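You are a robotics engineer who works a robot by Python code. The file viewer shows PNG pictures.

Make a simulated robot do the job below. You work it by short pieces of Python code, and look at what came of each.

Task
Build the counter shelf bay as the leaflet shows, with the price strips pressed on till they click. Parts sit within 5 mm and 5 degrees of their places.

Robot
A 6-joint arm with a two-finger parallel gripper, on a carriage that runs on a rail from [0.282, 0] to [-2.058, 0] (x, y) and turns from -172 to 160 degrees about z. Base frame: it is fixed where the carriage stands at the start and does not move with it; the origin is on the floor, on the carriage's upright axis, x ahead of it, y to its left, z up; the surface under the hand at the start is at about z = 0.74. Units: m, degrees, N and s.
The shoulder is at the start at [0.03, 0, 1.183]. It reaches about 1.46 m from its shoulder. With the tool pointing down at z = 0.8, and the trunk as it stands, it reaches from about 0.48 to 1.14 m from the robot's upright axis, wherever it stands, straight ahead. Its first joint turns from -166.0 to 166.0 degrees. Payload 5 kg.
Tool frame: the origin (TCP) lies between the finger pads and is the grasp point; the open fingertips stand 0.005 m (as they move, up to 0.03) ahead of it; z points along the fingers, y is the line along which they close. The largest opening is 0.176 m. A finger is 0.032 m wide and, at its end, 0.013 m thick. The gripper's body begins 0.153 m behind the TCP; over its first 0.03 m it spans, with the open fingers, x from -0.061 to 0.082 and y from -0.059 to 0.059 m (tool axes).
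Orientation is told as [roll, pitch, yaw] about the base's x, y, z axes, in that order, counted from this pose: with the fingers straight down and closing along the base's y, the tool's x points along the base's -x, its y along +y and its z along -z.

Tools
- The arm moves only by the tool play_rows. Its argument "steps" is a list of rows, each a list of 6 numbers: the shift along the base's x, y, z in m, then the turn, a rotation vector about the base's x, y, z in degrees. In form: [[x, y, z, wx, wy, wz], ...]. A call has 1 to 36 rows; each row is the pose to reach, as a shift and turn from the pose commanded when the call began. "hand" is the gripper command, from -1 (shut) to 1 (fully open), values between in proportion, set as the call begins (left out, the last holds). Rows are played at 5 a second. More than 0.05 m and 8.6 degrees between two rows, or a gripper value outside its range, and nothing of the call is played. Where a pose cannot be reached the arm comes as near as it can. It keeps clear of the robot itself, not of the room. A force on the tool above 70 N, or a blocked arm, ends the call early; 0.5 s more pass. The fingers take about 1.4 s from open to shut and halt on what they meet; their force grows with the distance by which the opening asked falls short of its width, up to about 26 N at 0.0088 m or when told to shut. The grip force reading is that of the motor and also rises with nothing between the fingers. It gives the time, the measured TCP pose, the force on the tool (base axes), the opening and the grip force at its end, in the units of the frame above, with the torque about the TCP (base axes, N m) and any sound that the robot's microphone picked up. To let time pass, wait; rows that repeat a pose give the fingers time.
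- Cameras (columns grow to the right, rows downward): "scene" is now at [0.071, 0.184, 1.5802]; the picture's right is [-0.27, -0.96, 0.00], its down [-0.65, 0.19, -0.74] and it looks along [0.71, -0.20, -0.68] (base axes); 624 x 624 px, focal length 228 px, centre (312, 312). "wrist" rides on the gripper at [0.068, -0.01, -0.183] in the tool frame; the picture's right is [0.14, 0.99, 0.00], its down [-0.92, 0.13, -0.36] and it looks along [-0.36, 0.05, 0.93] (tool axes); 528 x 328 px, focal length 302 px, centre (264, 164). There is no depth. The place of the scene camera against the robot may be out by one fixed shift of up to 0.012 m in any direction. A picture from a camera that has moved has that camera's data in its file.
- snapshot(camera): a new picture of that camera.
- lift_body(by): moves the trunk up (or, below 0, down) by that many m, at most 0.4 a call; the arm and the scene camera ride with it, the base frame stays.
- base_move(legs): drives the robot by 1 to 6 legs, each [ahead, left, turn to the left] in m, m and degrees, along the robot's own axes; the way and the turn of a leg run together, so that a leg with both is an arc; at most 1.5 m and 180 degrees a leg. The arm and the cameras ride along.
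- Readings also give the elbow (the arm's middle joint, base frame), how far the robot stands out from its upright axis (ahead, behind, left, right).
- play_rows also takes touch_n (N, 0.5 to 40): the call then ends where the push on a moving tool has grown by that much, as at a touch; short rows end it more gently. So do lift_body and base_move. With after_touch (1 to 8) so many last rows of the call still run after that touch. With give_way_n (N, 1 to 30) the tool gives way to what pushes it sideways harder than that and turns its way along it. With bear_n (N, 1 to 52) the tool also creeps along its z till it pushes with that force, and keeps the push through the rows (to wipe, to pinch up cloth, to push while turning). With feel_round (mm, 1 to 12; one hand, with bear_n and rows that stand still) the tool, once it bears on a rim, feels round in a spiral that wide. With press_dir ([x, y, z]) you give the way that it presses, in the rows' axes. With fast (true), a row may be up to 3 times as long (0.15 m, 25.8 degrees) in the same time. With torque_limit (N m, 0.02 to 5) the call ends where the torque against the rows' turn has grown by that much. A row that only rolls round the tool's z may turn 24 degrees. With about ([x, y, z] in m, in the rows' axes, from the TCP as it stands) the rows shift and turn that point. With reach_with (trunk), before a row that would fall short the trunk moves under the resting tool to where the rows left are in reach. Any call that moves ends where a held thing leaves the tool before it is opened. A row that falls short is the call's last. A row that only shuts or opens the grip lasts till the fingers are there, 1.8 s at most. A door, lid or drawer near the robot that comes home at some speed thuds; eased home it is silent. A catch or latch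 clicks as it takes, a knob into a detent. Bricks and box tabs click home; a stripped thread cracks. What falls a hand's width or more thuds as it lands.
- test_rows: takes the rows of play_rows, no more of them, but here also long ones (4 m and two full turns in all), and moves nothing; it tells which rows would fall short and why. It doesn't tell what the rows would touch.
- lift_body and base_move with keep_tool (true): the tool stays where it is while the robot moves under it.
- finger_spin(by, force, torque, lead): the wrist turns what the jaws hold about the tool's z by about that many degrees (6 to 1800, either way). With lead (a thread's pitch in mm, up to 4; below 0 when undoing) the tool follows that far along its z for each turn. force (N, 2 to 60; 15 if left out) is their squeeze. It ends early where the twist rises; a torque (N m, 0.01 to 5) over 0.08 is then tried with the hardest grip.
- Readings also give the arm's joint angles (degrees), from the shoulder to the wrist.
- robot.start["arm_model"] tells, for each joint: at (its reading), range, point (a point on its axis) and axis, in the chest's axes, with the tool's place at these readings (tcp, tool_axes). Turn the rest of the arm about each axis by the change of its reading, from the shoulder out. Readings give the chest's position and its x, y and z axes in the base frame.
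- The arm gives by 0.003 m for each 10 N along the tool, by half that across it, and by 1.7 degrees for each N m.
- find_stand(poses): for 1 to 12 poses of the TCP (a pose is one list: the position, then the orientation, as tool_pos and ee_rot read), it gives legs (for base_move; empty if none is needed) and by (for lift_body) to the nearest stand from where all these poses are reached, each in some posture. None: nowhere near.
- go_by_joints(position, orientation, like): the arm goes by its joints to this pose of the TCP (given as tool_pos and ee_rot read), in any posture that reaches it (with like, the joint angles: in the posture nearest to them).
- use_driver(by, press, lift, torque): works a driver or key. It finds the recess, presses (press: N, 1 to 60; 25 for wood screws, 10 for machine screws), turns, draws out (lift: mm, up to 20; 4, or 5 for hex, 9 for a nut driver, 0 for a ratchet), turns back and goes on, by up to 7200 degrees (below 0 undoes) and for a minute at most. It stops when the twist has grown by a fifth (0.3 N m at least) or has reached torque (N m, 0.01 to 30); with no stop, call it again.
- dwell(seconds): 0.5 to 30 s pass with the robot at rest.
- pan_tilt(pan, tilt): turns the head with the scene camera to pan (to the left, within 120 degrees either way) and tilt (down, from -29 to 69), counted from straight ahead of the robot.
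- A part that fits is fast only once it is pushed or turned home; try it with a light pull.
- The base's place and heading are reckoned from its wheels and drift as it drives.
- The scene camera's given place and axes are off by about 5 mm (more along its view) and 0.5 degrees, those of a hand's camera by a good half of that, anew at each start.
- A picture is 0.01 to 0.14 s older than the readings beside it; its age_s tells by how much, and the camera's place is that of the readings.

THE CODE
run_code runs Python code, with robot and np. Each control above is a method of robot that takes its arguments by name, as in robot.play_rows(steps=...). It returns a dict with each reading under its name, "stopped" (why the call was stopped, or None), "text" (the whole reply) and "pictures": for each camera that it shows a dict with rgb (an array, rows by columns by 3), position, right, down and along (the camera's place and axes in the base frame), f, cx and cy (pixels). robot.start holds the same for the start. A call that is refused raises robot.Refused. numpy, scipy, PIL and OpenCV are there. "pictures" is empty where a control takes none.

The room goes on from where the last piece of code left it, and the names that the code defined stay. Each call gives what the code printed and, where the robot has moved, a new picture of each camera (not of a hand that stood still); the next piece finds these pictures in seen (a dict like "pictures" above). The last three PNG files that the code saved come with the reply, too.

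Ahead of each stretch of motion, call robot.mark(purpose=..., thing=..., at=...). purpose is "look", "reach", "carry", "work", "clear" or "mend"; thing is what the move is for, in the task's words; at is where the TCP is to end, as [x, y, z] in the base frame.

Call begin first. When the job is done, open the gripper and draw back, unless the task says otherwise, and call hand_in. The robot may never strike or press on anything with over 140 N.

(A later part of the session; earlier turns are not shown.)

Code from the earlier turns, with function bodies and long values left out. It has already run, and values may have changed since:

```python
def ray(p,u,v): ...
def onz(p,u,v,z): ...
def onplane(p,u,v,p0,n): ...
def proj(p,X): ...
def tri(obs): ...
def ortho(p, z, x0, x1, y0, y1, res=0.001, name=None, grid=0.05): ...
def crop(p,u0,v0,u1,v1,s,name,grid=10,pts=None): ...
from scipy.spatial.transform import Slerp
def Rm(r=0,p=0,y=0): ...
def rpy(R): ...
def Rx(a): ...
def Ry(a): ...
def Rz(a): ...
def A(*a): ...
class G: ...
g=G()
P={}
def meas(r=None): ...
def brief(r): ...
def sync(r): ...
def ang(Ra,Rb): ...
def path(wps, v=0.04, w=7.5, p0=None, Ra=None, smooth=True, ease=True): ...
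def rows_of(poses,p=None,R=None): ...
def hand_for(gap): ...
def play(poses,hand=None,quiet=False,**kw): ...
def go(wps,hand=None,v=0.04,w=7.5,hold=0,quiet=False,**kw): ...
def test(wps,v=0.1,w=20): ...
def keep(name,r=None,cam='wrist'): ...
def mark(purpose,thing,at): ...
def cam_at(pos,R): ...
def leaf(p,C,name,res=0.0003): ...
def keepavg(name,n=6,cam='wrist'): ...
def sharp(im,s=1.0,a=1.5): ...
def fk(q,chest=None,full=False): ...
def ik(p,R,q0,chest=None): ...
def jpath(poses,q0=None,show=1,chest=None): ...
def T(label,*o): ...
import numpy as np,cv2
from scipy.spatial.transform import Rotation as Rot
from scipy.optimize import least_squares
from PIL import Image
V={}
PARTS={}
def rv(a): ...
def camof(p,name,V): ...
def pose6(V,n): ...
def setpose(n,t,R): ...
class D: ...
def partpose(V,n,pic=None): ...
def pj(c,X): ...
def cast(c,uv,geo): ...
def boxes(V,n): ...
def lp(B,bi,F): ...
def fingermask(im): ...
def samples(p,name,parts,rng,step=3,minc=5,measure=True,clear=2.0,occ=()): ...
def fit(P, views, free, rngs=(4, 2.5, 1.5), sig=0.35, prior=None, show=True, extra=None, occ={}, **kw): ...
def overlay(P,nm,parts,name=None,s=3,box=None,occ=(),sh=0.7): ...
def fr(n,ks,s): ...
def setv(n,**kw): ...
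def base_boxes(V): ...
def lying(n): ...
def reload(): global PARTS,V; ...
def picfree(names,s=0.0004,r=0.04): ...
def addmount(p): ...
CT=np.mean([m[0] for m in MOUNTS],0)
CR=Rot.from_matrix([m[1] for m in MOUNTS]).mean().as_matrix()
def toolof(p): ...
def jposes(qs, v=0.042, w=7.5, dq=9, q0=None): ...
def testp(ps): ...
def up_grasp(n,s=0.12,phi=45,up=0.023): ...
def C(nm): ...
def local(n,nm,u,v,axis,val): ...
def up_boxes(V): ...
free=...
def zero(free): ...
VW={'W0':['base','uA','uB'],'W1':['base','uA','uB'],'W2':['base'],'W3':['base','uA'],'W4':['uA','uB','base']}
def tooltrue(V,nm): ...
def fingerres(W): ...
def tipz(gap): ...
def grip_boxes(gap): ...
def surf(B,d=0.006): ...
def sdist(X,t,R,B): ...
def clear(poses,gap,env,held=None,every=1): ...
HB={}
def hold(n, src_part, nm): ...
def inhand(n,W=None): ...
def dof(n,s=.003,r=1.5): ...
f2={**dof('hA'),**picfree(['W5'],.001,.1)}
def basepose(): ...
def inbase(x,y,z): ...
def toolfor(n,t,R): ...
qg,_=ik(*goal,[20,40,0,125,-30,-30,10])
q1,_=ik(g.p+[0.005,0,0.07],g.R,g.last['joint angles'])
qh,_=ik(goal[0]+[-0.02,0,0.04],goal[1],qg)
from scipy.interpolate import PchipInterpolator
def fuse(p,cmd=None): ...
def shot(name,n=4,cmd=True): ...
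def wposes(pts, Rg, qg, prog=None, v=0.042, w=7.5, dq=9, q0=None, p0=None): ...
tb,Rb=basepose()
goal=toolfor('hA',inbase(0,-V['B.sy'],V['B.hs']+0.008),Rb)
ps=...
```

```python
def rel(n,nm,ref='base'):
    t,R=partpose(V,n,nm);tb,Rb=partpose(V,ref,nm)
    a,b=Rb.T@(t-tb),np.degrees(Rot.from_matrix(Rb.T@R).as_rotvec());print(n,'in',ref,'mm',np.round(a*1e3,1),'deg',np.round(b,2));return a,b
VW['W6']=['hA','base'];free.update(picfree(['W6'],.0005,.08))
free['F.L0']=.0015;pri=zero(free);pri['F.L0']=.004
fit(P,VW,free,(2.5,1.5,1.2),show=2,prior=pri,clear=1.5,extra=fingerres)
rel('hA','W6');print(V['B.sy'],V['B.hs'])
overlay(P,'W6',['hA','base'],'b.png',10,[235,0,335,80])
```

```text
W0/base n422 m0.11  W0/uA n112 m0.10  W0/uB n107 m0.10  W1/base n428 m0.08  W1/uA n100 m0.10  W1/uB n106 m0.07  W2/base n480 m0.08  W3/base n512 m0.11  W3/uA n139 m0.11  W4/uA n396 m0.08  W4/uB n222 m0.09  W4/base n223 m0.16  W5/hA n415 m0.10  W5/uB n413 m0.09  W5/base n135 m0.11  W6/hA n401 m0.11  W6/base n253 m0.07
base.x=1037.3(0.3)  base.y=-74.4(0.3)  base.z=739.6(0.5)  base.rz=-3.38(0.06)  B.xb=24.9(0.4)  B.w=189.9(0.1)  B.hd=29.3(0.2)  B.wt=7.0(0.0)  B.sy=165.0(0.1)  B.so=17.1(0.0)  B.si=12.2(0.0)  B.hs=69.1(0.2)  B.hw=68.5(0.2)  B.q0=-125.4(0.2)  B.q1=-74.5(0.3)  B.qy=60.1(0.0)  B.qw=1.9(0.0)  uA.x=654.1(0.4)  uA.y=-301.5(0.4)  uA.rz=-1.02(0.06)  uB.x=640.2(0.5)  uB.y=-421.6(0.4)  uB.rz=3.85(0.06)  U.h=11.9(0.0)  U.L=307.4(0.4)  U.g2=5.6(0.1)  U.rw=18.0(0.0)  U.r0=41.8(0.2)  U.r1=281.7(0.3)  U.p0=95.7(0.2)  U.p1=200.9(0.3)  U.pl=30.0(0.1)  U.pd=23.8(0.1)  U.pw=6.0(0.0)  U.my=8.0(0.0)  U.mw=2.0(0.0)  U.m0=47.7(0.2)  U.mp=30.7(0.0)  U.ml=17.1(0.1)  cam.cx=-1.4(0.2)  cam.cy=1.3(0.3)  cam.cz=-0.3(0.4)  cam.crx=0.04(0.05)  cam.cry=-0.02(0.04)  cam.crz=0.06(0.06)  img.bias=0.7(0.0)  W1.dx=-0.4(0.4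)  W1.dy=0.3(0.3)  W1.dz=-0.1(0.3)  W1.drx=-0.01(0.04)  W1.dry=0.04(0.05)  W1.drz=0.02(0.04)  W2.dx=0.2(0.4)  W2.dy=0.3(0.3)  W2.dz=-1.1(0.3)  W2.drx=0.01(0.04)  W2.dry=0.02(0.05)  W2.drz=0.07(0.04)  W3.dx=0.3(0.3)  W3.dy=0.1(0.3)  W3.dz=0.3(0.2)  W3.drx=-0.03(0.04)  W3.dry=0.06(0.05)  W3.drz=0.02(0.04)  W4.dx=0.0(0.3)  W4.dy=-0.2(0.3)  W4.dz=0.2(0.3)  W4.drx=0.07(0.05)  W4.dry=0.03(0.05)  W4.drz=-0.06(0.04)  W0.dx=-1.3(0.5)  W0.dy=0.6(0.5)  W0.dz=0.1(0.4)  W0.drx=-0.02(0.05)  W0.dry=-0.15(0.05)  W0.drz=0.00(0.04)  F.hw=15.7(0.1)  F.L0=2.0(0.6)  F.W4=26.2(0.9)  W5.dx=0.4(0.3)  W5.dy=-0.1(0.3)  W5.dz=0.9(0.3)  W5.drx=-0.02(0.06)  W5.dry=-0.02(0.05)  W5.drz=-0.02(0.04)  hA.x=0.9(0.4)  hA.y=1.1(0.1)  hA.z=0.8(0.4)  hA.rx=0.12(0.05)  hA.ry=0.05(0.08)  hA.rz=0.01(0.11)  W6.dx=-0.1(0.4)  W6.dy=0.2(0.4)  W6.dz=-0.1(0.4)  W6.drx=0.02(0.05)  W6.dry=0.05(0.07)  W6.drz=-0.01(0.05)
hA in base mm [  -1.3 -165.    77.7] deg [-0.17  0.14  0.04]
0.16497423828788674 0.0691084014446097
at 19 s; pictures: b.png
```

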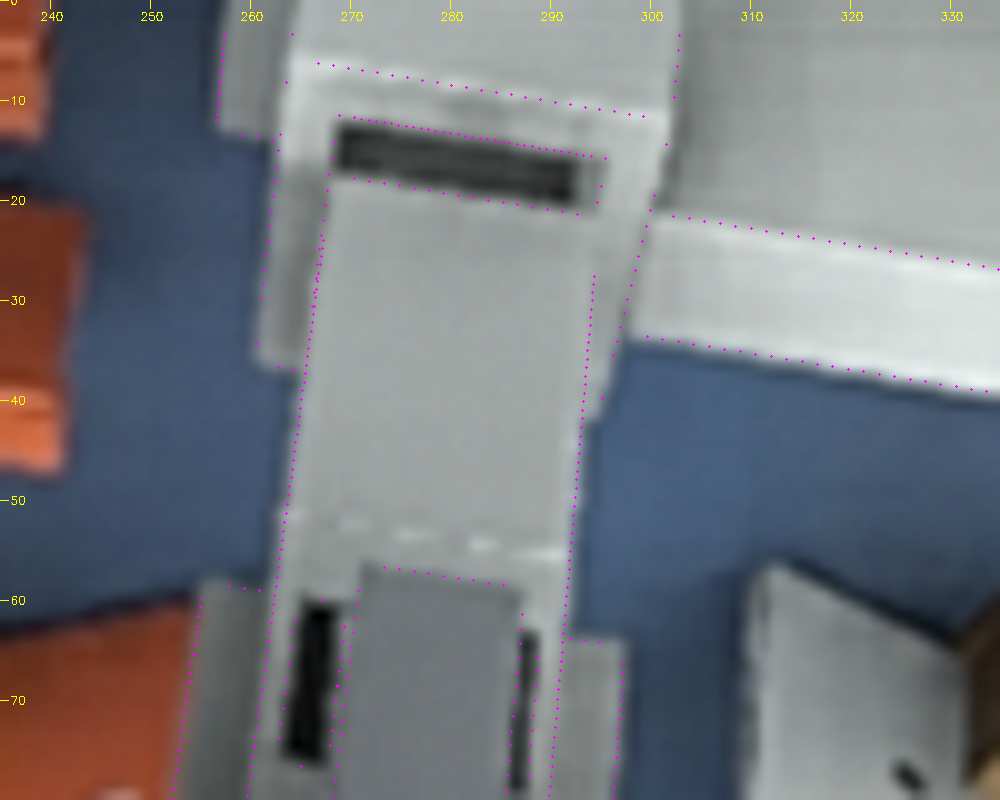

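```python
tb,Rb=basepose()
def Bv(x,y,z): return basepose()[1]@A(x,y,z)*1e-3
mark('carry','upright',g.p+Bv(1.3,0,-48.6))
p0=g.p.copy()
r=go([(p0+Bv(1.3,0,-4),g.R,.004),(p0+Bv(1.3,0,-16),g.R,.002),(p0+Bv(1.3,0,-52),g.R,.004)],touch_n=5)
print((meas()[0]-p0)*1e3)
shot('W7',cmd=False)
overlay(P,'W7',['hA','base'],'b.png',8,[225,0,345,100])
```

```text
time 23.1 | tool_pos [1.004, -0.2376, 0.9159] | ee_rot [-0.5, -45.0, -3.2] | force [0.4, -0.3, -2.7] | torque [-0.1, 0.12, -0.06] | f_gap 0.0359 | f_force 25.5 | joint angles [22.3, 44.6, 0.0, 129.3, -20.9, -39.4, 2.6]
   >> joints allow a turn about the tool's z of: [170.0, -170.0]
   >> stopped in row 18: the force on the tool changed by as much as was asked; the commanded pose now lies on the row's line, as far along as the tool got
[  0.6364   0.2176 -42.8588]
W7 measured minus commanded: mm [0.7 0.2 0.1] deg [ 0.02 -0.04  0.07]
at 23 s; pictures: scene, wrist, b.png
```

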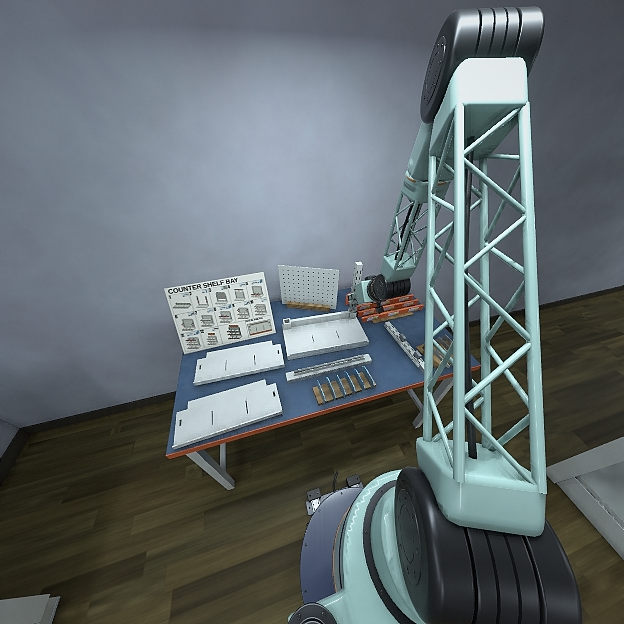

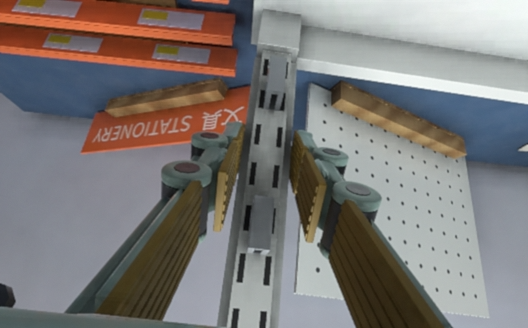

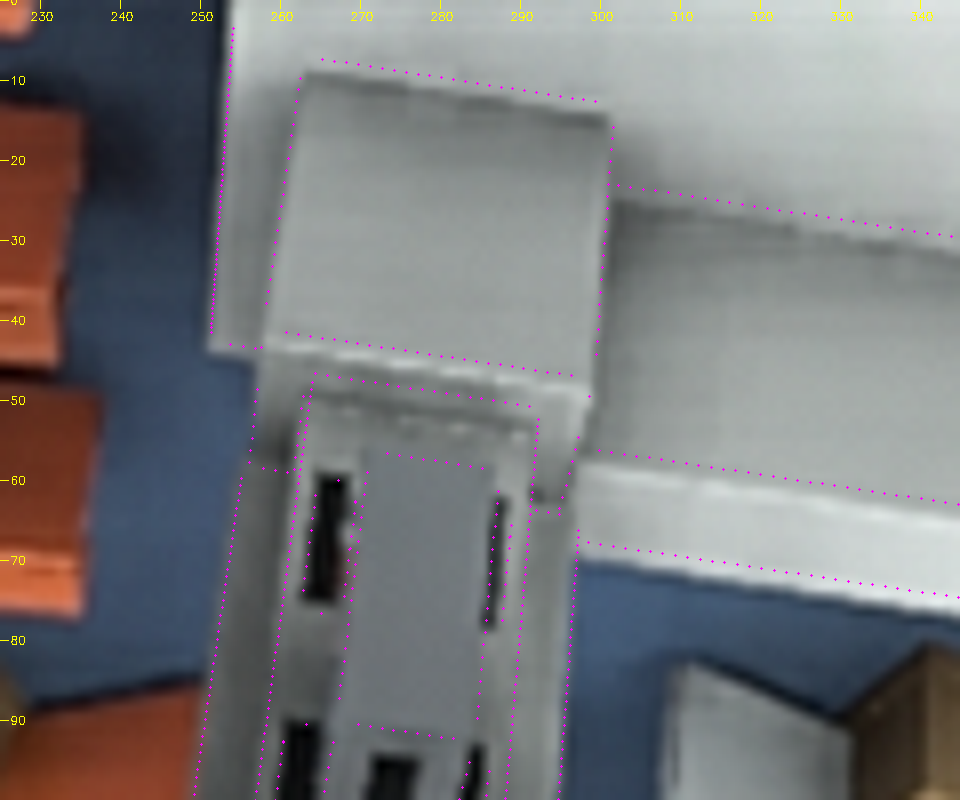

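```python
def quick(nm,parts,free,rngs=(3,2,1.2),s=.0006,r=.1,**kw):
    f={**free,**picfree([nm],s,r)};fit(P,{nm:parts},f,rngs,show=2,clear=1.5,prior={k:0. for k in picfree([nm])},**kw)
quick('W7',['hA','base'],dof('hA',.001,.5));rel('hA','W7')
overlay(P,'W7',['hA','base'],'b.png',8,[225,0,345,100])
```

```text
W7/hA n363 m0.10  W7/base n296 m0.08
hA.x=1.2(0.2)  hA.y=1.1(0.0)  hA.z=0.0(0.1)  hA.rx=-0.18(0.02)  hA.ry=0.49(0.12)  hA.rz=0.12(0.11)  W7.dx=-0.1(0.4)  W7.dy=-0.0(0.4)  W7.dz=-1.2(0.3)  W7.drx=-0.08(0.05)  W7.dry=0.09(0.07)  W7.drz=0.09(0.05)
hA in base mm [  -0.6 -165.3   31.8] deg [-0.39  0.76 -0.11]
at 23 s; pictures: b.png
```

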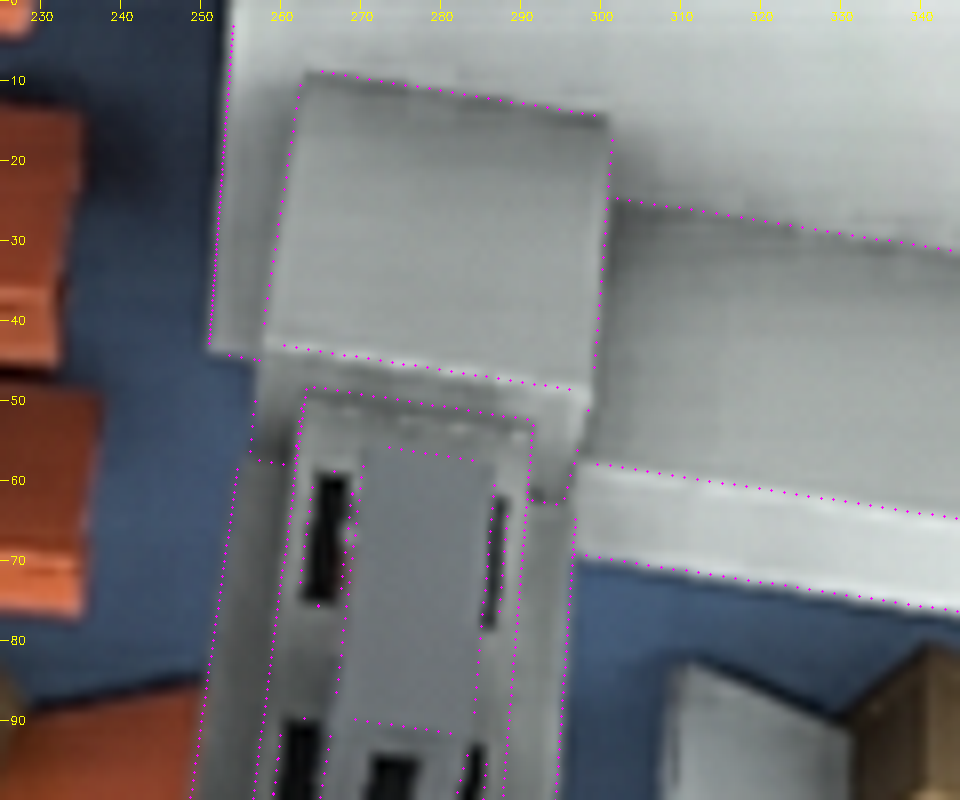

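```python
def play(poses,hand=None,quiet=False,**kw):
    r=None
    while poses:
        ch,poses=poses[:36],poses[36:]
        a=dict(kw)
        if hand is not None: a['hand']=hand
        s0=(g.p.copy(),g.R.copy())
        r=robot.play_rows(steps=rows_of(ch),**a); g.last=r
        mp,mR=meas(r)
        if r['stopped'] and "row's line" in r['text'] and not any(k in kw for k in('give_way_n','bear_n','after_touch')):
            best=None
            for (a0,A0),(a1,A1) in zip([s0]+ch[:-1],ch):
                d=a1-a0;t=np.clip(np.dot(mp-a0,d)/(d@d+1e-12),0,1);e=np.linalg.norm(a0+t*d-mp)
                if best is None or e<best[0]: best=(e,a0+t*d,Slerp([0,1],Rot.from_matrix([A0,A1]))(t).as_matrix())
            g.p,g.R=best[1:];break
        if r['stopped'] or any(k in kw for k in('give_way_n','bear_n')) or np.linalg.norm(mp-ch[-1][0])>0.02:
            sync(r)
            if r['stopped'] or poses: break
        else: g.p,g.R=ch[-1]
    if not quiet: brief(r)
    return r
g.R=goal[1];g.p=p0+Bv(1.3,0,-43.8)
mark('work','upright',g.p+Bv(0,0,-3))
p1=g.p.copy()
r=go([(p1+Bv(-0.4,-0.3,-7),g.R,.0012)],touch_n=14,hold=2)
print((meas()[0]-p0)*1e3)
shot('W8',cmd=False)
quick('W8',['hA','base'],dof('hA',.001,.5));rel('hA','W8')
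```

```text
time 25.0 | tool_pos [1.004, -0.2378, 0.9164] | ee_rot [-0.3, -45.6, -3.1] | force [-1.5, 0.6, -0.2] | torque [-0.03, -0.05, -0.02] | f_gap 0.0359 | f_force 25.6 | joint angles [22.6, 44.8, 0.0, 129.6, -21.2, -40.4, 2.6]
   >> joints allow a turn about the tool's z of: [170.0, -170.0]
   >> stopped in row 7: the force on the tool changed by as much as was asked; the commanded pose now lies on the row's line, as far along as the tool got
[  0.6364   0.0176 -42.3588]
W8 measured minus commanded: mm [-0.3  0.1  1.3] deg [ 0.14 -0.41  0.01]
W8/hA n358 m0.09  W8/base n296 m0.10
hA.x=1.2(0.2)  hA.y=1.1(0.0)  hA.z=0.0(0.1)  hA.rx=-0.10(0.02)  hA.ry=0.62(0.11)  hA.rz=0.17(0.11)  W8.dx=-0.3(0.4)  W8.dy=0.1(0.4)  W8.dz=-1.5(0.3)  W8.drx=-0.04(0.05)  W8.dry=0.16(0.07)  W8.drz=0.07(0.05)
hA in base mm [  -0.4 -164.9   31.7] deg [-0.12  0.38  0.11]
at 25 s; pictures: scene, wrist
```

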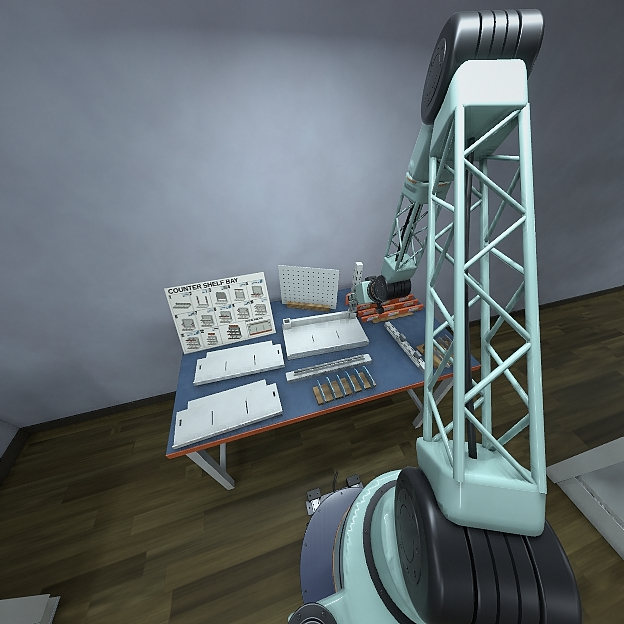

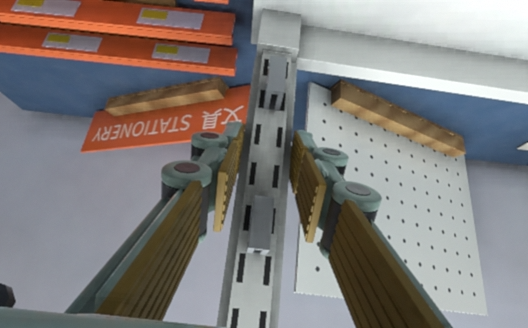

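```python
print(local('hA','W8',278,53.3,0,-0.012),local('hA','W6',278,53.8,0,-0.012))
def stretch(p,lo,hi):
    f=p['f32'] if 'f32' in p else p['rgb'].astype(np.float32);return np.clip((f-lo)/(hi-lo)*255,0,255).astype(np.uint8)
out=[]
for nm,s,box in [('W3',-1,(88,235,138,285)),('W3',1,(392,278,442,328)),('W1',-1,(205,168,255,218))]:
    im=stretch(P[nm],60,150);c=C(nm);pts=[]
    for z in (0.0293,0.0393):
        pts+=[proj(c,inbase(x,s*.165+y,z)) for x in(.0122,) for y in(-.0122,.0122)]
    out.append(crop(im,*box,10,None,10,pts))
Image.fromarray(np.hstack(out)).save('a.png')
```

```text
[-0.012   0.0005  0.0402] [-0.012   0.0005  0.0407]
at 25 s; pictures: a.png
```

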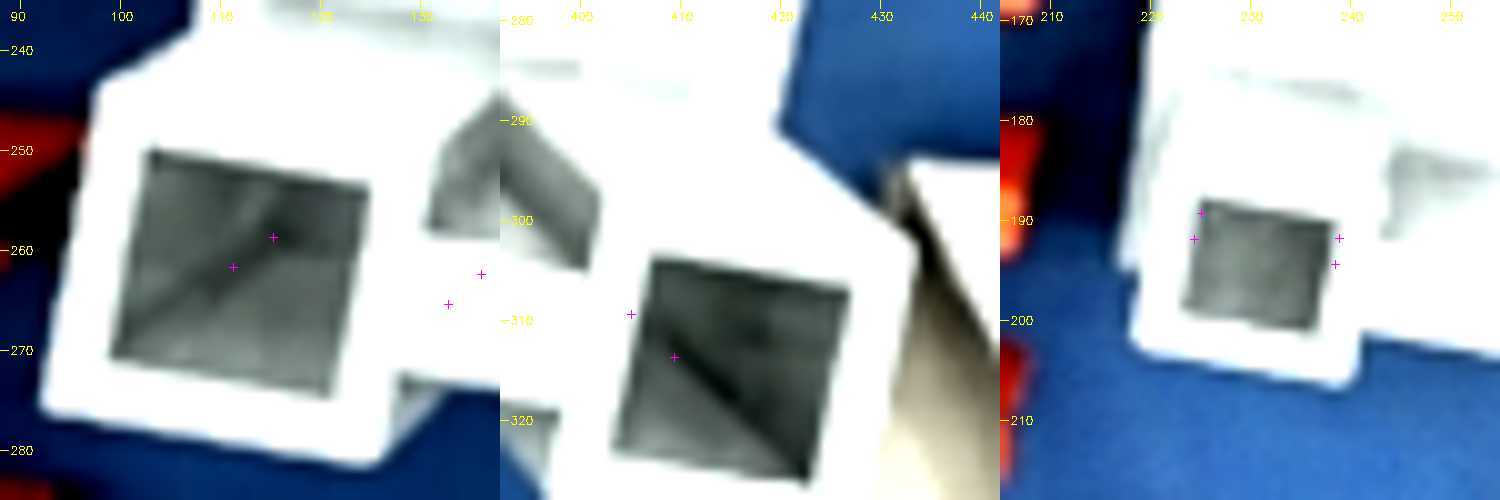

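```python
r=go([(g.p,g.R)],hold=9,bear_n=26,press_dir=[0,0,-1])
print(r['text'].split('\n')[-3:])
shot('W9',cmd=False)
quick('W9',['hA','base'],dof('hA',.002,1));rel('hA','W9')
overlay(P,'W9',['hA','base'],'b.png',8,[225,0,345,100])
```

```text
time 27.1 | tool_pos [1.0024, -0.2381, 0.913] | ee_rot [-0.3, -46.6, -3.3] | force [-1.9, -1.0, 22.6] | torque [-0.09, -0.51, -0.03] | f_gap 0.0359 | f_force 26.1 | joint angles [22.7, 45.4, 0.0, 129.9, -20.8, -42.0, 2.1]
   >> mean force: [-2.03, -0.32, 19.33]
   >> joints allow a turn about the tool's z of: [170.0, -170.0]
['chest position: [0.1994, -0.0001, 1.1828]', 'chest axes: [[1.0, -0.0009, 0.0008], [0.0009, 1.0, -0.0002], [-0.0008, 0.0002, 1.0]]', 'head pan, tilt: [-15.9, 42.5]']
W9 measured minus commanded: mm [0.9 0.2 0.3] deg [0.05 0.05 0.08]
W9/hA n355 m0.10  W9/base n296 m0.10
hA.x=1.3(0.2)  hA.y=1.1(0.0)  hA.z=1.8(0.1)  hA.rx=0.01(0.02)  hA.ry=1.42(0.12)  hA.rz=0.15(0.12)  W9.dx=0.0(0.4)  W9.dy=0.1(0.4)  W9.dz=-0.9(0.3)  W9.drx=-0.04(0.05)  W9.dry=0.11(0.07)  W9.drz=0.09(0.05)
hA in base mm [  -0.2 -164.7   31.5] deg [ 0.01  0.19 -0.02]
at 27 s; pictures: scene, wrist, b.png
```

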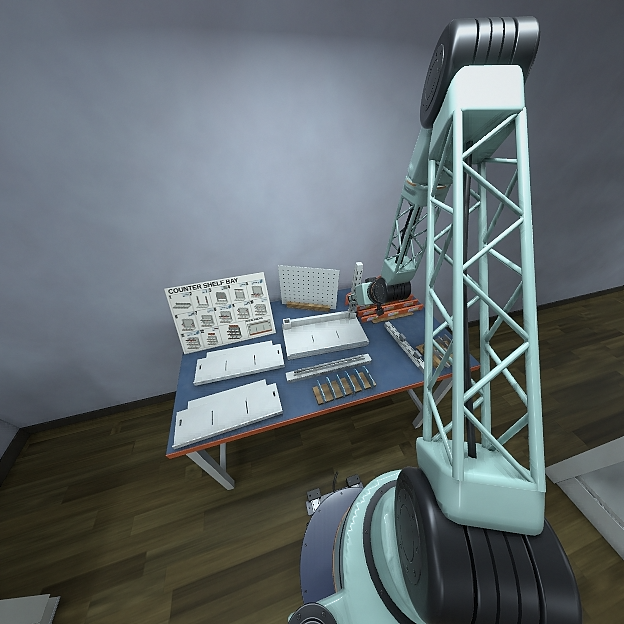

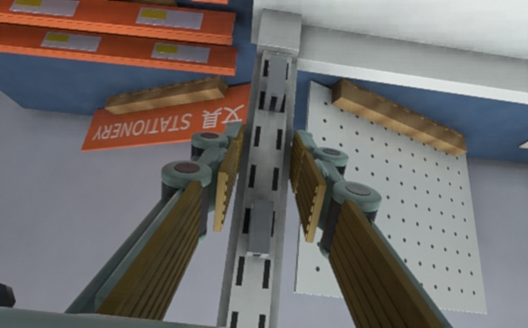

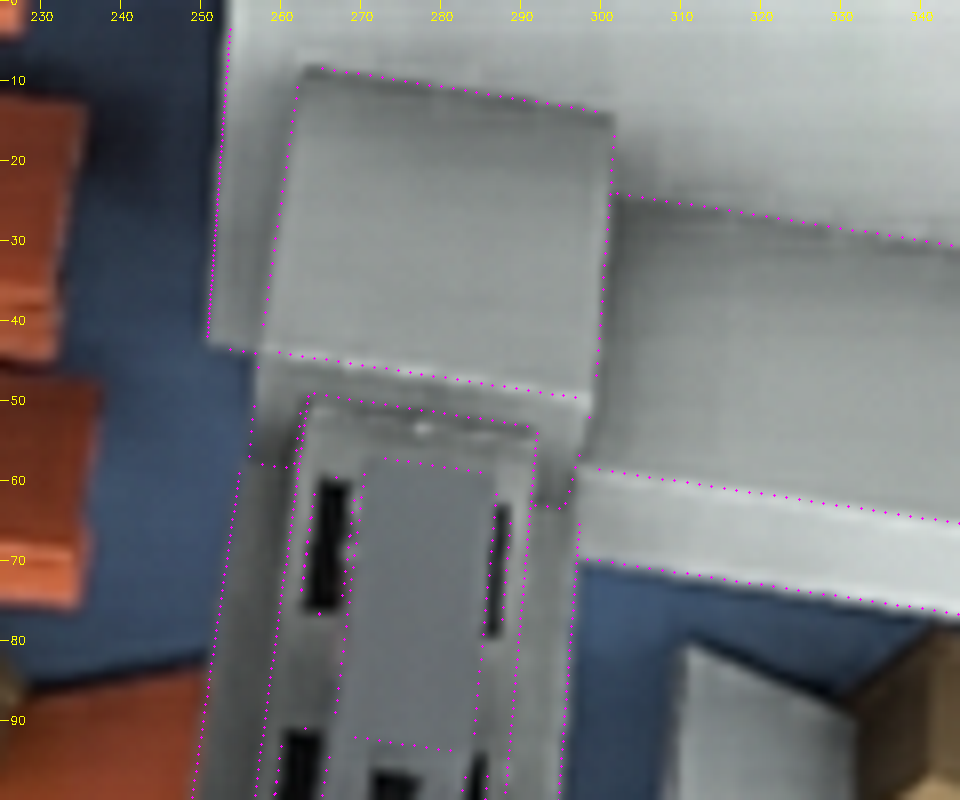

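```python
a=crop(P['W0'],0,25,120,145,6,None);b=crop(P['W4'],0,0,135,135,5.34,None)[:720]
Image.fromarray(np.hstack([a,b])).save('a.png')
crop(P['W5'],0,0,150,150,6,'b.png')
```

```text
at 27 s; pictures: a.png, b.png
```

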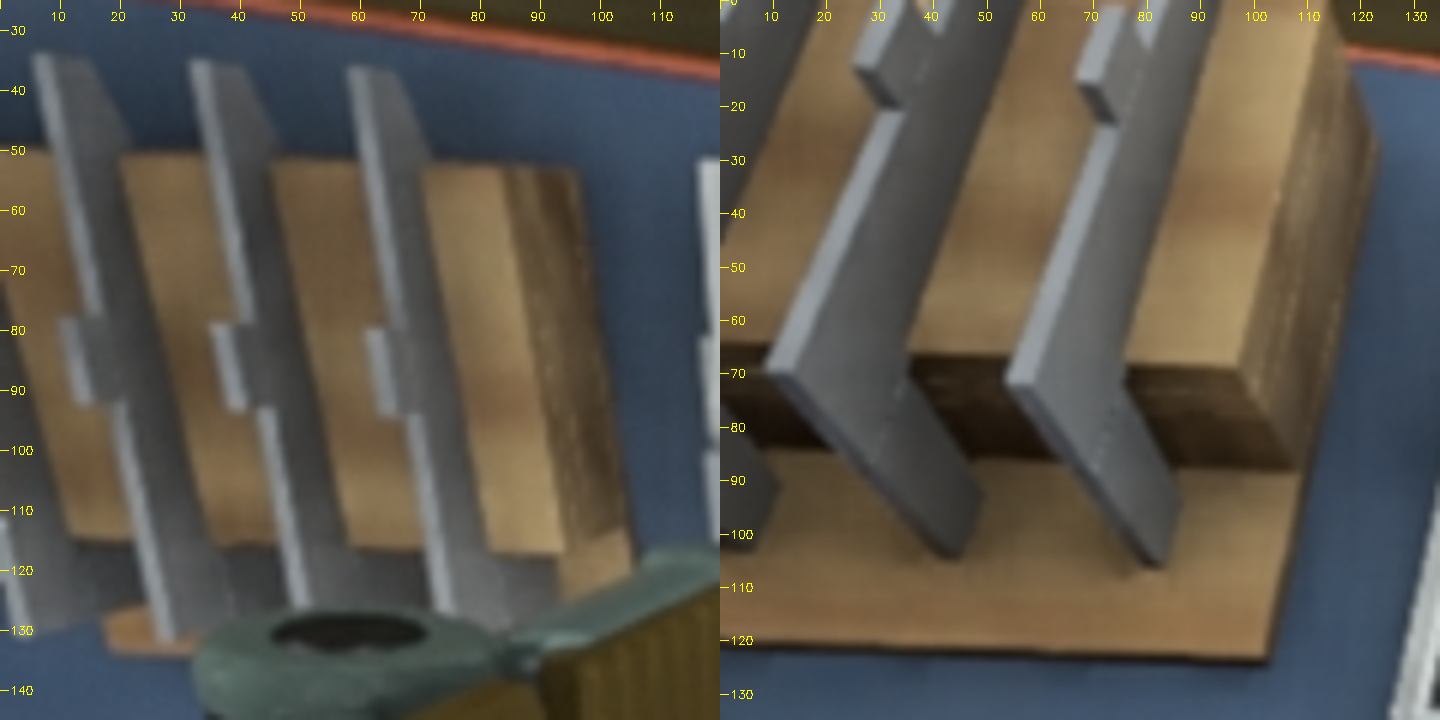

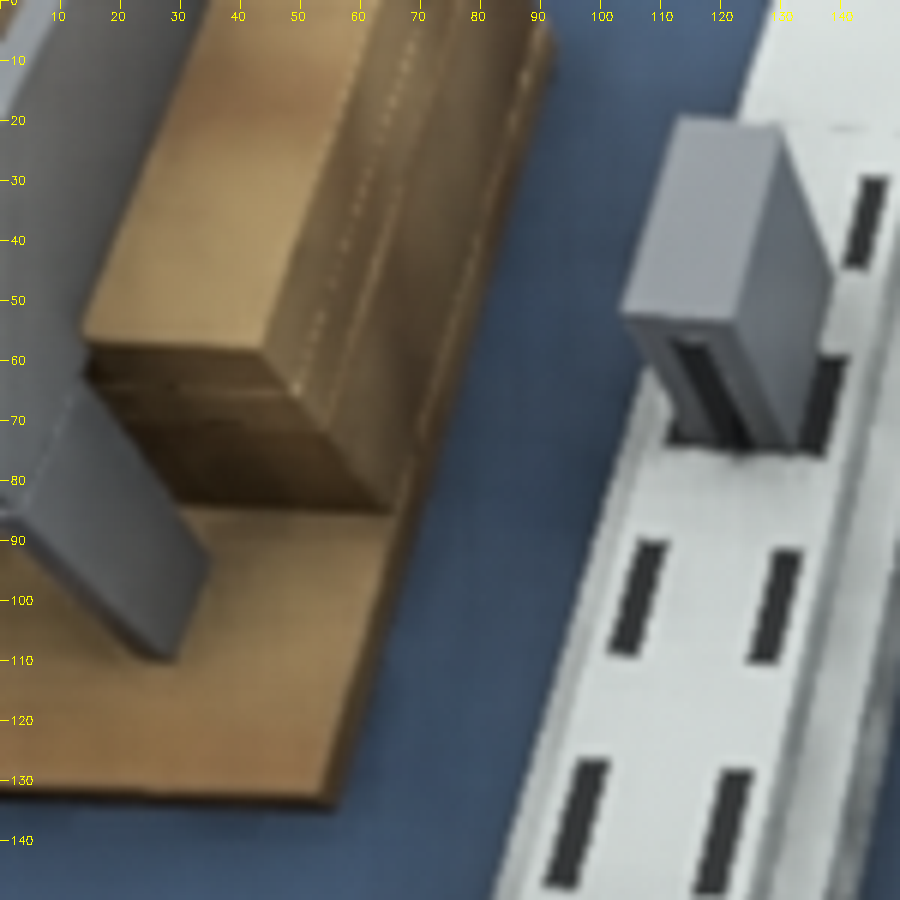

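```python
def T(label,*o):
    X,e=tri([(C(o[i]),o[i+1],o[i+2]) for i in range(0,len(o),3)]); print(label,X,[list(map(float,a)) for a in e]); return X
T('block top back','W0',93,117.3,'W4',96.5,69,'W5',43.3,58.3)
T('block bot back','W0',104,112.5,'W4',107.5,88.5,'W5',65,85.3)
T('plate corner','W4',102.5,123,'W5',53.5,132.5)
T('tab1 back top','W0',65.5,94.5,'W4',68.5,16)
T('tab2 back top','W0',39.3,93.5,'W4',26.8,12.7)
T('br2 back top','W0',52,133,'W4',11.8,69.3)
T('br1 tang bot','W4',82,106,'W5',27,110)
print(onz(C('W0'),83.5,52.5,0.778),onz(C('W0'),59,36,0.795),onz(C('W0'),63.5,79.7,0.803))
```

```text
block top back [ 0.7396 -0.4659  0.7767] [[0.7, -0.1], [-0.4, -0.2], [-1.1, -0.2]]
block bot back [ 0.7388 -0.4661  0.7452] [[-0.5, 0.0], [0.6, -0.0], [0.2, 0.3]]
plate corner [ 0.7814 -0.4592  0.7467] [[-0.0, -0.1], [0.0, 0.1]]
tab1 back top [ 0.704  -0.4907  0.8023] [[-0.4, 0.0], [0.6, 0.3]]
tab2 back top [ 0.7074 -0.5268  0.803 ] [[0.1, -0.0], [-0.1, -0.1]]
br2 back top [ 0.7672 -0.5197  0.7972] [[-0.0, 0.0], [0.1, 0.0]]
br1 tang bot [ 0.7657 -0.4834  0.7477] [[0.1, 0.3], [-0.1, -0.4]]
[ 0.6447 -0.4736  0.778 ] [ 0.6261 -0.4957  0.795 ] [ 0.683  -0.4905  0.803 ]
at 27 s; pictures: none, as the robot has not moved
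```

```python
PARTS['rack']=(lambda V:[(-.095,0,-.15,0,0,.038,0),(-.095,.042,-.15,.003,0,.007,0),(-.115,.028,-.15,-.018,0,.064,0)],lambda V,p:(A(.7396,-.466,.7395),Rz(4.6)))
def onbase(n):
    def f(W,pic):
        tb,Rb=pose6(W,'base');t,R=pose6(W,n);return tb+Rb@t,Rb@R
    return f
setv('R',x=0,y=-.165,z=.0315,rx=0,ry=0,rz=0);PARTS['R']=(up_boxes,onbase('R'))
g.R=goal[1];g.p=meas()[0]+[0,0,-0.005]
pg,Rg=up_grasp('uB',up=0.0245);pre=pg-Rg[:,2]*0.05+[0,0,0.012]
p1=g.p+[0,0,0.006];p2=p1-g.R[:,2]*0.06
ps1=[(p1,g.R),(p1,g.R),(p1-g.R[:,2]*0.012,g.R),(p1-g.R[:,2]*0.035,g.R),(p2,g.R)]
q2,_=ik(p2,g.R,g.last['joint angles'])
ps2=wposes([(0.90,-0.32,0.95),pre+[0.012,0.01,0.03],pre],Rg,[28,62,0,80,-20,78,-10],prog=[0.35,0.95,1],q0=q2,p0=p2)
ps=ps1+ps2[1:]
jpath(ps,show=3);clear(ps,.052,['table','base','uB','R','rack']);testp(ps)
clear([(pg,Rg)],.052,['rack'])
```

```text
0 [ 1.002 -0.238  0.914] [ -1. -45.  -3.] [ 23.  45. 129. -21. -40.   2.] d2  
3 [ 0.978 -0.237  0.939] [ -1. -45.  -3.] [ 23.  42. 132. -22. -40.   3.] d2  
6 [ 0.925 -0.286  0.954] [ -7. -31.   1.] [ 25.  36. 129. -22. -18.  -1.] d9  
9 [ 0.892 -0.33   0.947] [-10. -13.   3.] [ 25.  36. 120. -22.   8.  -5.] d9  
12 [ 0.868 -0.359  0.922] [-9.  8.  3.] [ 24.  42. 108. -22.  34. -10.] d9  
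15 [ 0.846 -0.385  0.882] [-6. 29.  3.] [ 24.  53.  93. -21.  59. -14.] d8  
18 [ 0.82  -0.41   0.823] [-0. 45.  4.] [ 26.  65.  80. -21.  77. -17.] d3  
0 g:7 R | 1 g:7 R | 2 g:8 R | 3 g:15 R | 4 g:20 R | 5 g:22 R | 6 g:38 R | 7 g:58 R | 8 g:73 R | 9 g:87 R | 10 g:91 R | 11 g:82 R | 12 g:71 R | 13 g:55 R | 14 g:39 R | 15 g:38 R | 16 g:47 uB | 17 g:26 uB | 18 g:20 uB
19 every row is in reach
0 g:8 rack
at 27 s; pictures: scene, wrist
```

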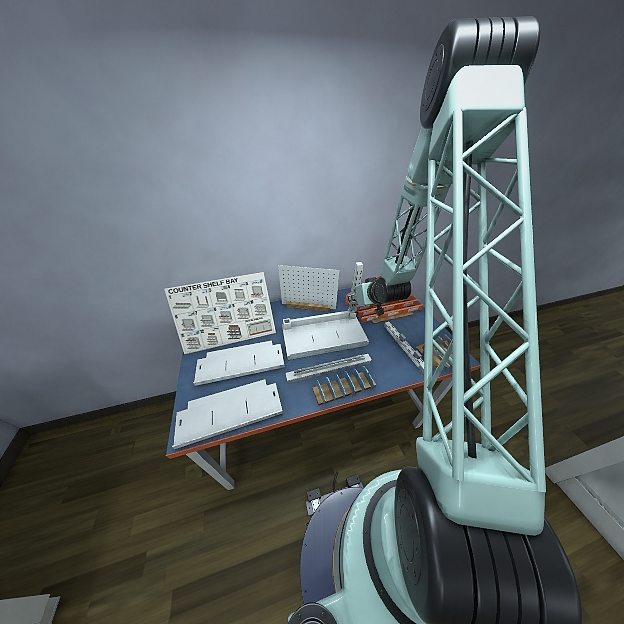

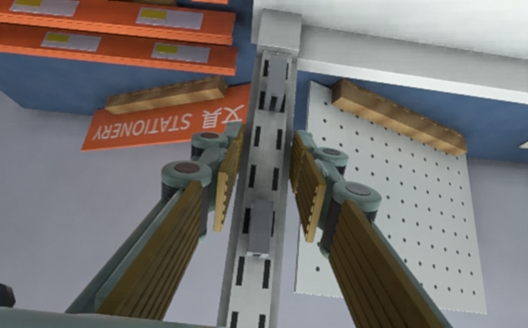

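```python
_gb=grip_boxes
def grip_boxes(gap): return np.vstack([_gb(gap),[(-.065,.065,-.10,.10,-.40,-.27,0)]])
ps2=wposes([(0.89,-0.37,0.95),pre+[0.012,0.0,0.03],pre],Rg,[28,62,0,80,-20,78,-10],prog=[0.35,0.95,1],q0=q2,p0=p2)
ps=ps1+ps2[1:]
clear(ps[5:],.052,['table','base','uB','R','rack'])
mark('clear','upright',p2)
play(ps1,hand=hand_for(.052))
mark('reach','second upright',pg)
play(ps2);shot('W10',cmd=False)
quick('W10',['uB'],{},s=.001)
print((tooltrue(V,'W10')[0]-g.p)*1e3)
```

```text
0 g:28 R | 1 g:57 R | 2 g:79 R | 3 g:99 R | 4 g:114 R | 5 g:109 R | 6 g:102 R | 7 g:91 R | 8 g:73 R | 9 g:39 R | 10 g:22 R | 11 g:24 R | 12 g:28 uB | 13 g:20 uB
time 28.7 | tool_pos [0.9601, -0.2341, 0.9523] | ee_rot [-0.4, -45.2, -3.1] | force [-0.4, 0.6, 0.7] | torque [0.0, 0.02, -0.02] | f_gap 0.0515 | f_force 0.0 | joint angles [23.8, 40.1, 0.0, 134.5, -22.1, -40.3, 2.4]
   >> joints allow a turn about the tool's z of: [170.0, -170.0]
time 32.3 | tool_pos [0.8226, -0.41, 0.8196] | ee_rot [0.0, 45.2, 4.0] | force [0.8, 0.0, -0.1] | torque [-0.01, 0.07, -0.02] | f_gap 0.0515 | f_force 0.1 | joint angles [25.4, 65.3, 0.0, 79.6, -20.7, 77.2, -16.8]
   >> joints allow a turn about the tool's z of: [180.0, -150.0]
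W10 measured minus commanded: mm [ 1.8 -0.1 -4.2] deg [0.11 0.12 0.03]
W10/uB n405 m0.09
W10.dx=0.3(0.3)  W10.dy=0.9(0.3)  W10.dz=0.7(0.2)  W10.drx=0.01(0.08)  W10.dry=-0.06(0.07)  W10.drz=-0.02(0.01)
[ 2.2112  0.8443 -3.6463]
at 32 s; pictures: scene, wrist
```

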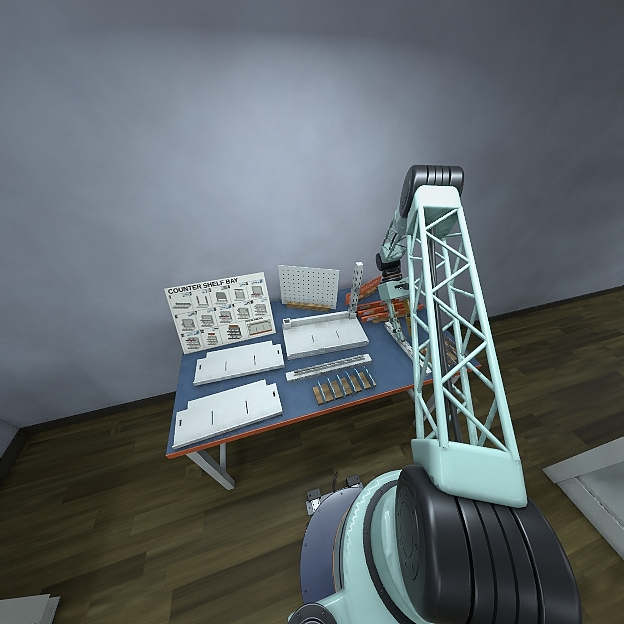

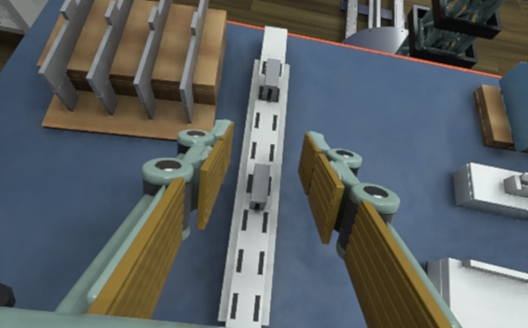

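```python
g.p=tooltrue(V,'W10')[0]
ps=path([(pg-Rg[:,2]*0.02,Rg),(pg,Rg,0.012)],v=0.03);clear(ps,.052,['table','base','R','rack'])
play(ps,quiet=True);go([(pg,Rg)],hand=-1);shot('W11')
HB['hB']=inhand('hA');HB['hB']=(A(0.0842,0.0008,0.1175),HB['hA'][1].copy())
def hold2(n,boxfun,ht,hR):
    HB[n]=(np.array(ht),np.array(hR))
    for k in 'x y z rx ry rz'.split(): V[n+'.'+k]=0.
    def f(W,pic):
        ht,hR=inhand(n,W)
        tt,TR=tooltrue(W,pic) if pic else (g.p,g.R)
        return tt+TR@ht,TR@hR
    PARTS[n]=(boxfun,f)
hold('hB','uB','W11')
quick('W11',['hB'],dof('hB',.002,.5));print(inhand('hB'))
goal=toolfor('hB',inbase(0,.165,V['B.hs']+0.008),Rb)
ps=wposes([g.p+[0.002,0,0.06],(0.80,-0.33,0.92),(0.87,-0.1,0.98),goal[0]+[-0.03,-0.02,0.035],goal[0]],goal[1],[-10,40,0,130,14,-35,-4],prog=[0.04,0.42,0.8,0.98,1],v=0.04,w=6.5)
jpath(ps,show=3);clear(ps,.036,['table','base','R','rack'],('uB',inhand('hB')));testp(ps)
```

```text
0 g:34 rack | 1 g:16 rack | 2 g:8 table | 3 g:5 table
time 34.2 | tool_pos [0.7828, -0.4116, 0.7752] | ee_rot [0.0, 45.2, 4.0] | force [-0.3, 0.6, 0.2] | torque [0.03, -0.01, 0.02] | f_gap 0.036 | f_force 25.6 | joint angles [26.7, 66.7, 0.0, 84.2, -22.2, 71.4, -15.2]
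   >> mean force: [0.02, 0.27, 0.03]
   >> joints allow a turn about the tool's z of: [180.0, -150.0]
W11 measured minus commanded: mm [-1.1  0.5 -1.6] deg [0.09 0.1  0.04]
W11/hB n396 m0.10
hB.x=0.2(0.1)  hB.y=0.8(0.0)  hB.z=0.0(0.1)  hB.rx=0.03(0.01)  hB.ry=0.19(0.10)  hB.rz=0.06(0.12)  W11.dx=0.0(0.6)  W11.dy=-0.0(0.6)  W11.dz=0.0(0.6)  W11.drx=-0.00(0.10)  W11.dry=0.00(0.10)  W11.drz=-0.00(0.10)
(array([0.0852, 0.0003, 0.1176]), array([[-0.7059, -0.0013, -0.7083],
       [-0.0007,  1.    , -0.0011],
       [ 0.7083, -0.0003, -0.7059]]))
0 [ 0.785 -0.412  0.798] [-0. 44.  3.] [ 27.  64.  86. -22.  71. -15.] d2  
3 [ 0.79  -0.395  0.872] [-2. 27. -4.] [ 29.  51.  98. -16.  55. -13.] d6  
6 [ 0.796 -0.353  0.907] [ -2.   9. -11.] [ 29.  42. 112.  -9.  35. -11.] d7  
9 [ 0.814 -0.268  0.944] [ -1.  -8. -15.] [ 25.  33. 127.  -0.  11.  -9.] d8  
12 [ 0.847 -0.159  0.971] [ -1. -21. -13.] [ 14.  29. 136.   6.  -7.  -7.] d5  
15 [ 0.894 -0.054  0.985] [ -1. -31.  -9.] [  3.  30. 139.  11. -21.  -5.] d4  
18 [0.963 0.041 0.994] [ -0. -41.  -5.] [ -7.  33. 137.  15. -31.  -4.] d3  
21 [1.024 0.091 0.96 ] [ -0. -45.  -3.] [-11.  40. 131.  17. -37.  -4.] d2  
0 g:23 rack h:20 table | 1 g:39 rack h:41 rack | 2 g:48 R h:54 table | 3 g:58 R h:55 table | 4 g:75 R h:55 table | 5 g:98 R h:55 table | 6 g:124 R h:55 table | 7 g:130 base h:58 table | 8 g:131 base h:62 table | 9 g:139 base h:69 table | 10 g:141 R h:75 R | 11 g:138 R h:68 base | 12 g:133 R h:59 base | 13 g:133 R h:54 base | 14 g:143 R h:56 base | 15 g:158 R h:65 base | 16 g:177 R h:73 base | 17 g:174 base h:76 base | 18 g:162 base h:62 base | 19 g:157 base h:43 base | 20 g:133 base h:22 base | 21 g:119 base h:8 base
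22 every row is in reach
at 34 s; pictures: scene, wrist
```

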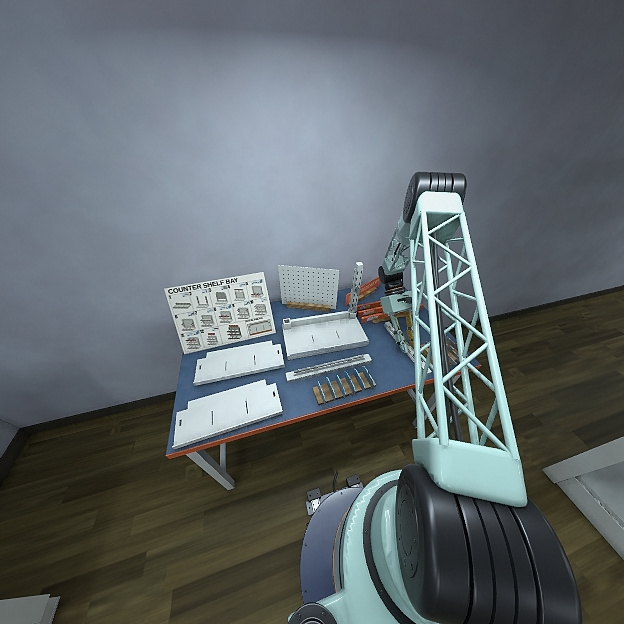

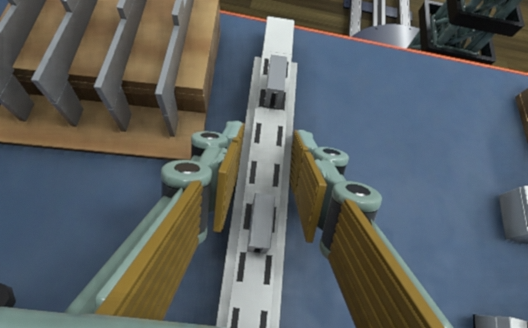

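```python
PARTS['misc']=(lambda V:[(.63,.745,-.19,.07,.74,.805,0),(.76,.81,-.225,.16,.74,.785,0),(.98,1.09,-.66,-.28,.74,.79,0),(.64,1.02,.14,.56,.74,.77,0)],lambda V,p:(np.zeros(3),np.eye(3)))
ps=wposes([g.p+[0.002,0,0.06],(0.80,-0.33,0.94),(0.87,-0.1,1.0),goal[0]+[-0.03,-0.02,0.035],goal[0]],goal[1],[-10,40,0,130,14,-35,-4],prog=[0.04,0.42,0.8,0.98,1],v=0.04,w=6.5)
clear(ps,.036,['table','base','R','rack','misc','leaflet'],('uB',inhand('hB')))
mark('carry','second upright',goal[0]-[0,0,0.046])
play(ps+[ps[-1]]);shot('W12')
quick('W12',['hB','base'],dof('hB',.0003,.1));rel('hB','W12')
overlay(P,'W12',['hB','base'],'b.png',8,[225,0,345,100])
```

```text
0 g:23 rack h:20 table | 1 g:39 rack h:39 misc | 2 g:49 R h:57 rack | 3 g:61 R h:62 table | 4 g:81 R h:65 table | 5 g:108 R h:68 table | 6 g:133 R h:71 table | 7 g:140 R h:75 table | 8 g:144 misc h:71 misc | 9 g:148 R h:50 misc | 10 g:141 R h:51 misc | 11 g:137 R h:58 misc | 12 g:133 R h:65 misc | 13 g:133 R h:74 misc | 14 g:142 R h:75 base | 15 g:159 R h:79 base | 16 g:178 R h:83 base | 17 g:181 base h:83 base | 18 g:166 base h:65 base | 19 g:147 leaflet h:43 base | 20 g:111 leaflet h:22 base | 21 g:95 leaflet h:8 base
time 39.3 | tool_pos [1.0216, 0.0906, 0.9589] | ee_rot [-0.2, -44.9, -3.3] | force [-0.3, -0.2, -2.5] | torque [0.02, 0.09, 0.0] | f_gap 0.036 | f_force 25.4 | joint angles [-10.8, 39.8, 0.0, 131.3, 17.2, -36.4, -3.8]
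   >> joints allow a turn about the tool's z of: [170.0, -170.0]
W12 measured minus commanded: mm [-0.8 -0.2 -0.6] deg [ 0.    0.18 -0.09]
W12/hB n407 m0.09  W12/base n145 m0.09
hB.x=0.2(0.1)  hB.y=0.7(0.0)  hB.z=0.0(0.1)  hB.rx=0.04(0.01)  hB.ry=0.13(0.05)  hB.rz=0.09(0.08)  W12.dx=-0.5(0.5)  W12.dy=-0.4(0.4)  W12.dz=-0.5(0.5)  W12.drx=-0.06(0.05)  W12.dry=0.13(0.07)  W12.drz=-0.02(0.05)
hB in base mm [ -2.1 164.   75.4] deg [-0.07  0.24 -0.08]
at 39 s; pictures: scene, wrist, b.png
```

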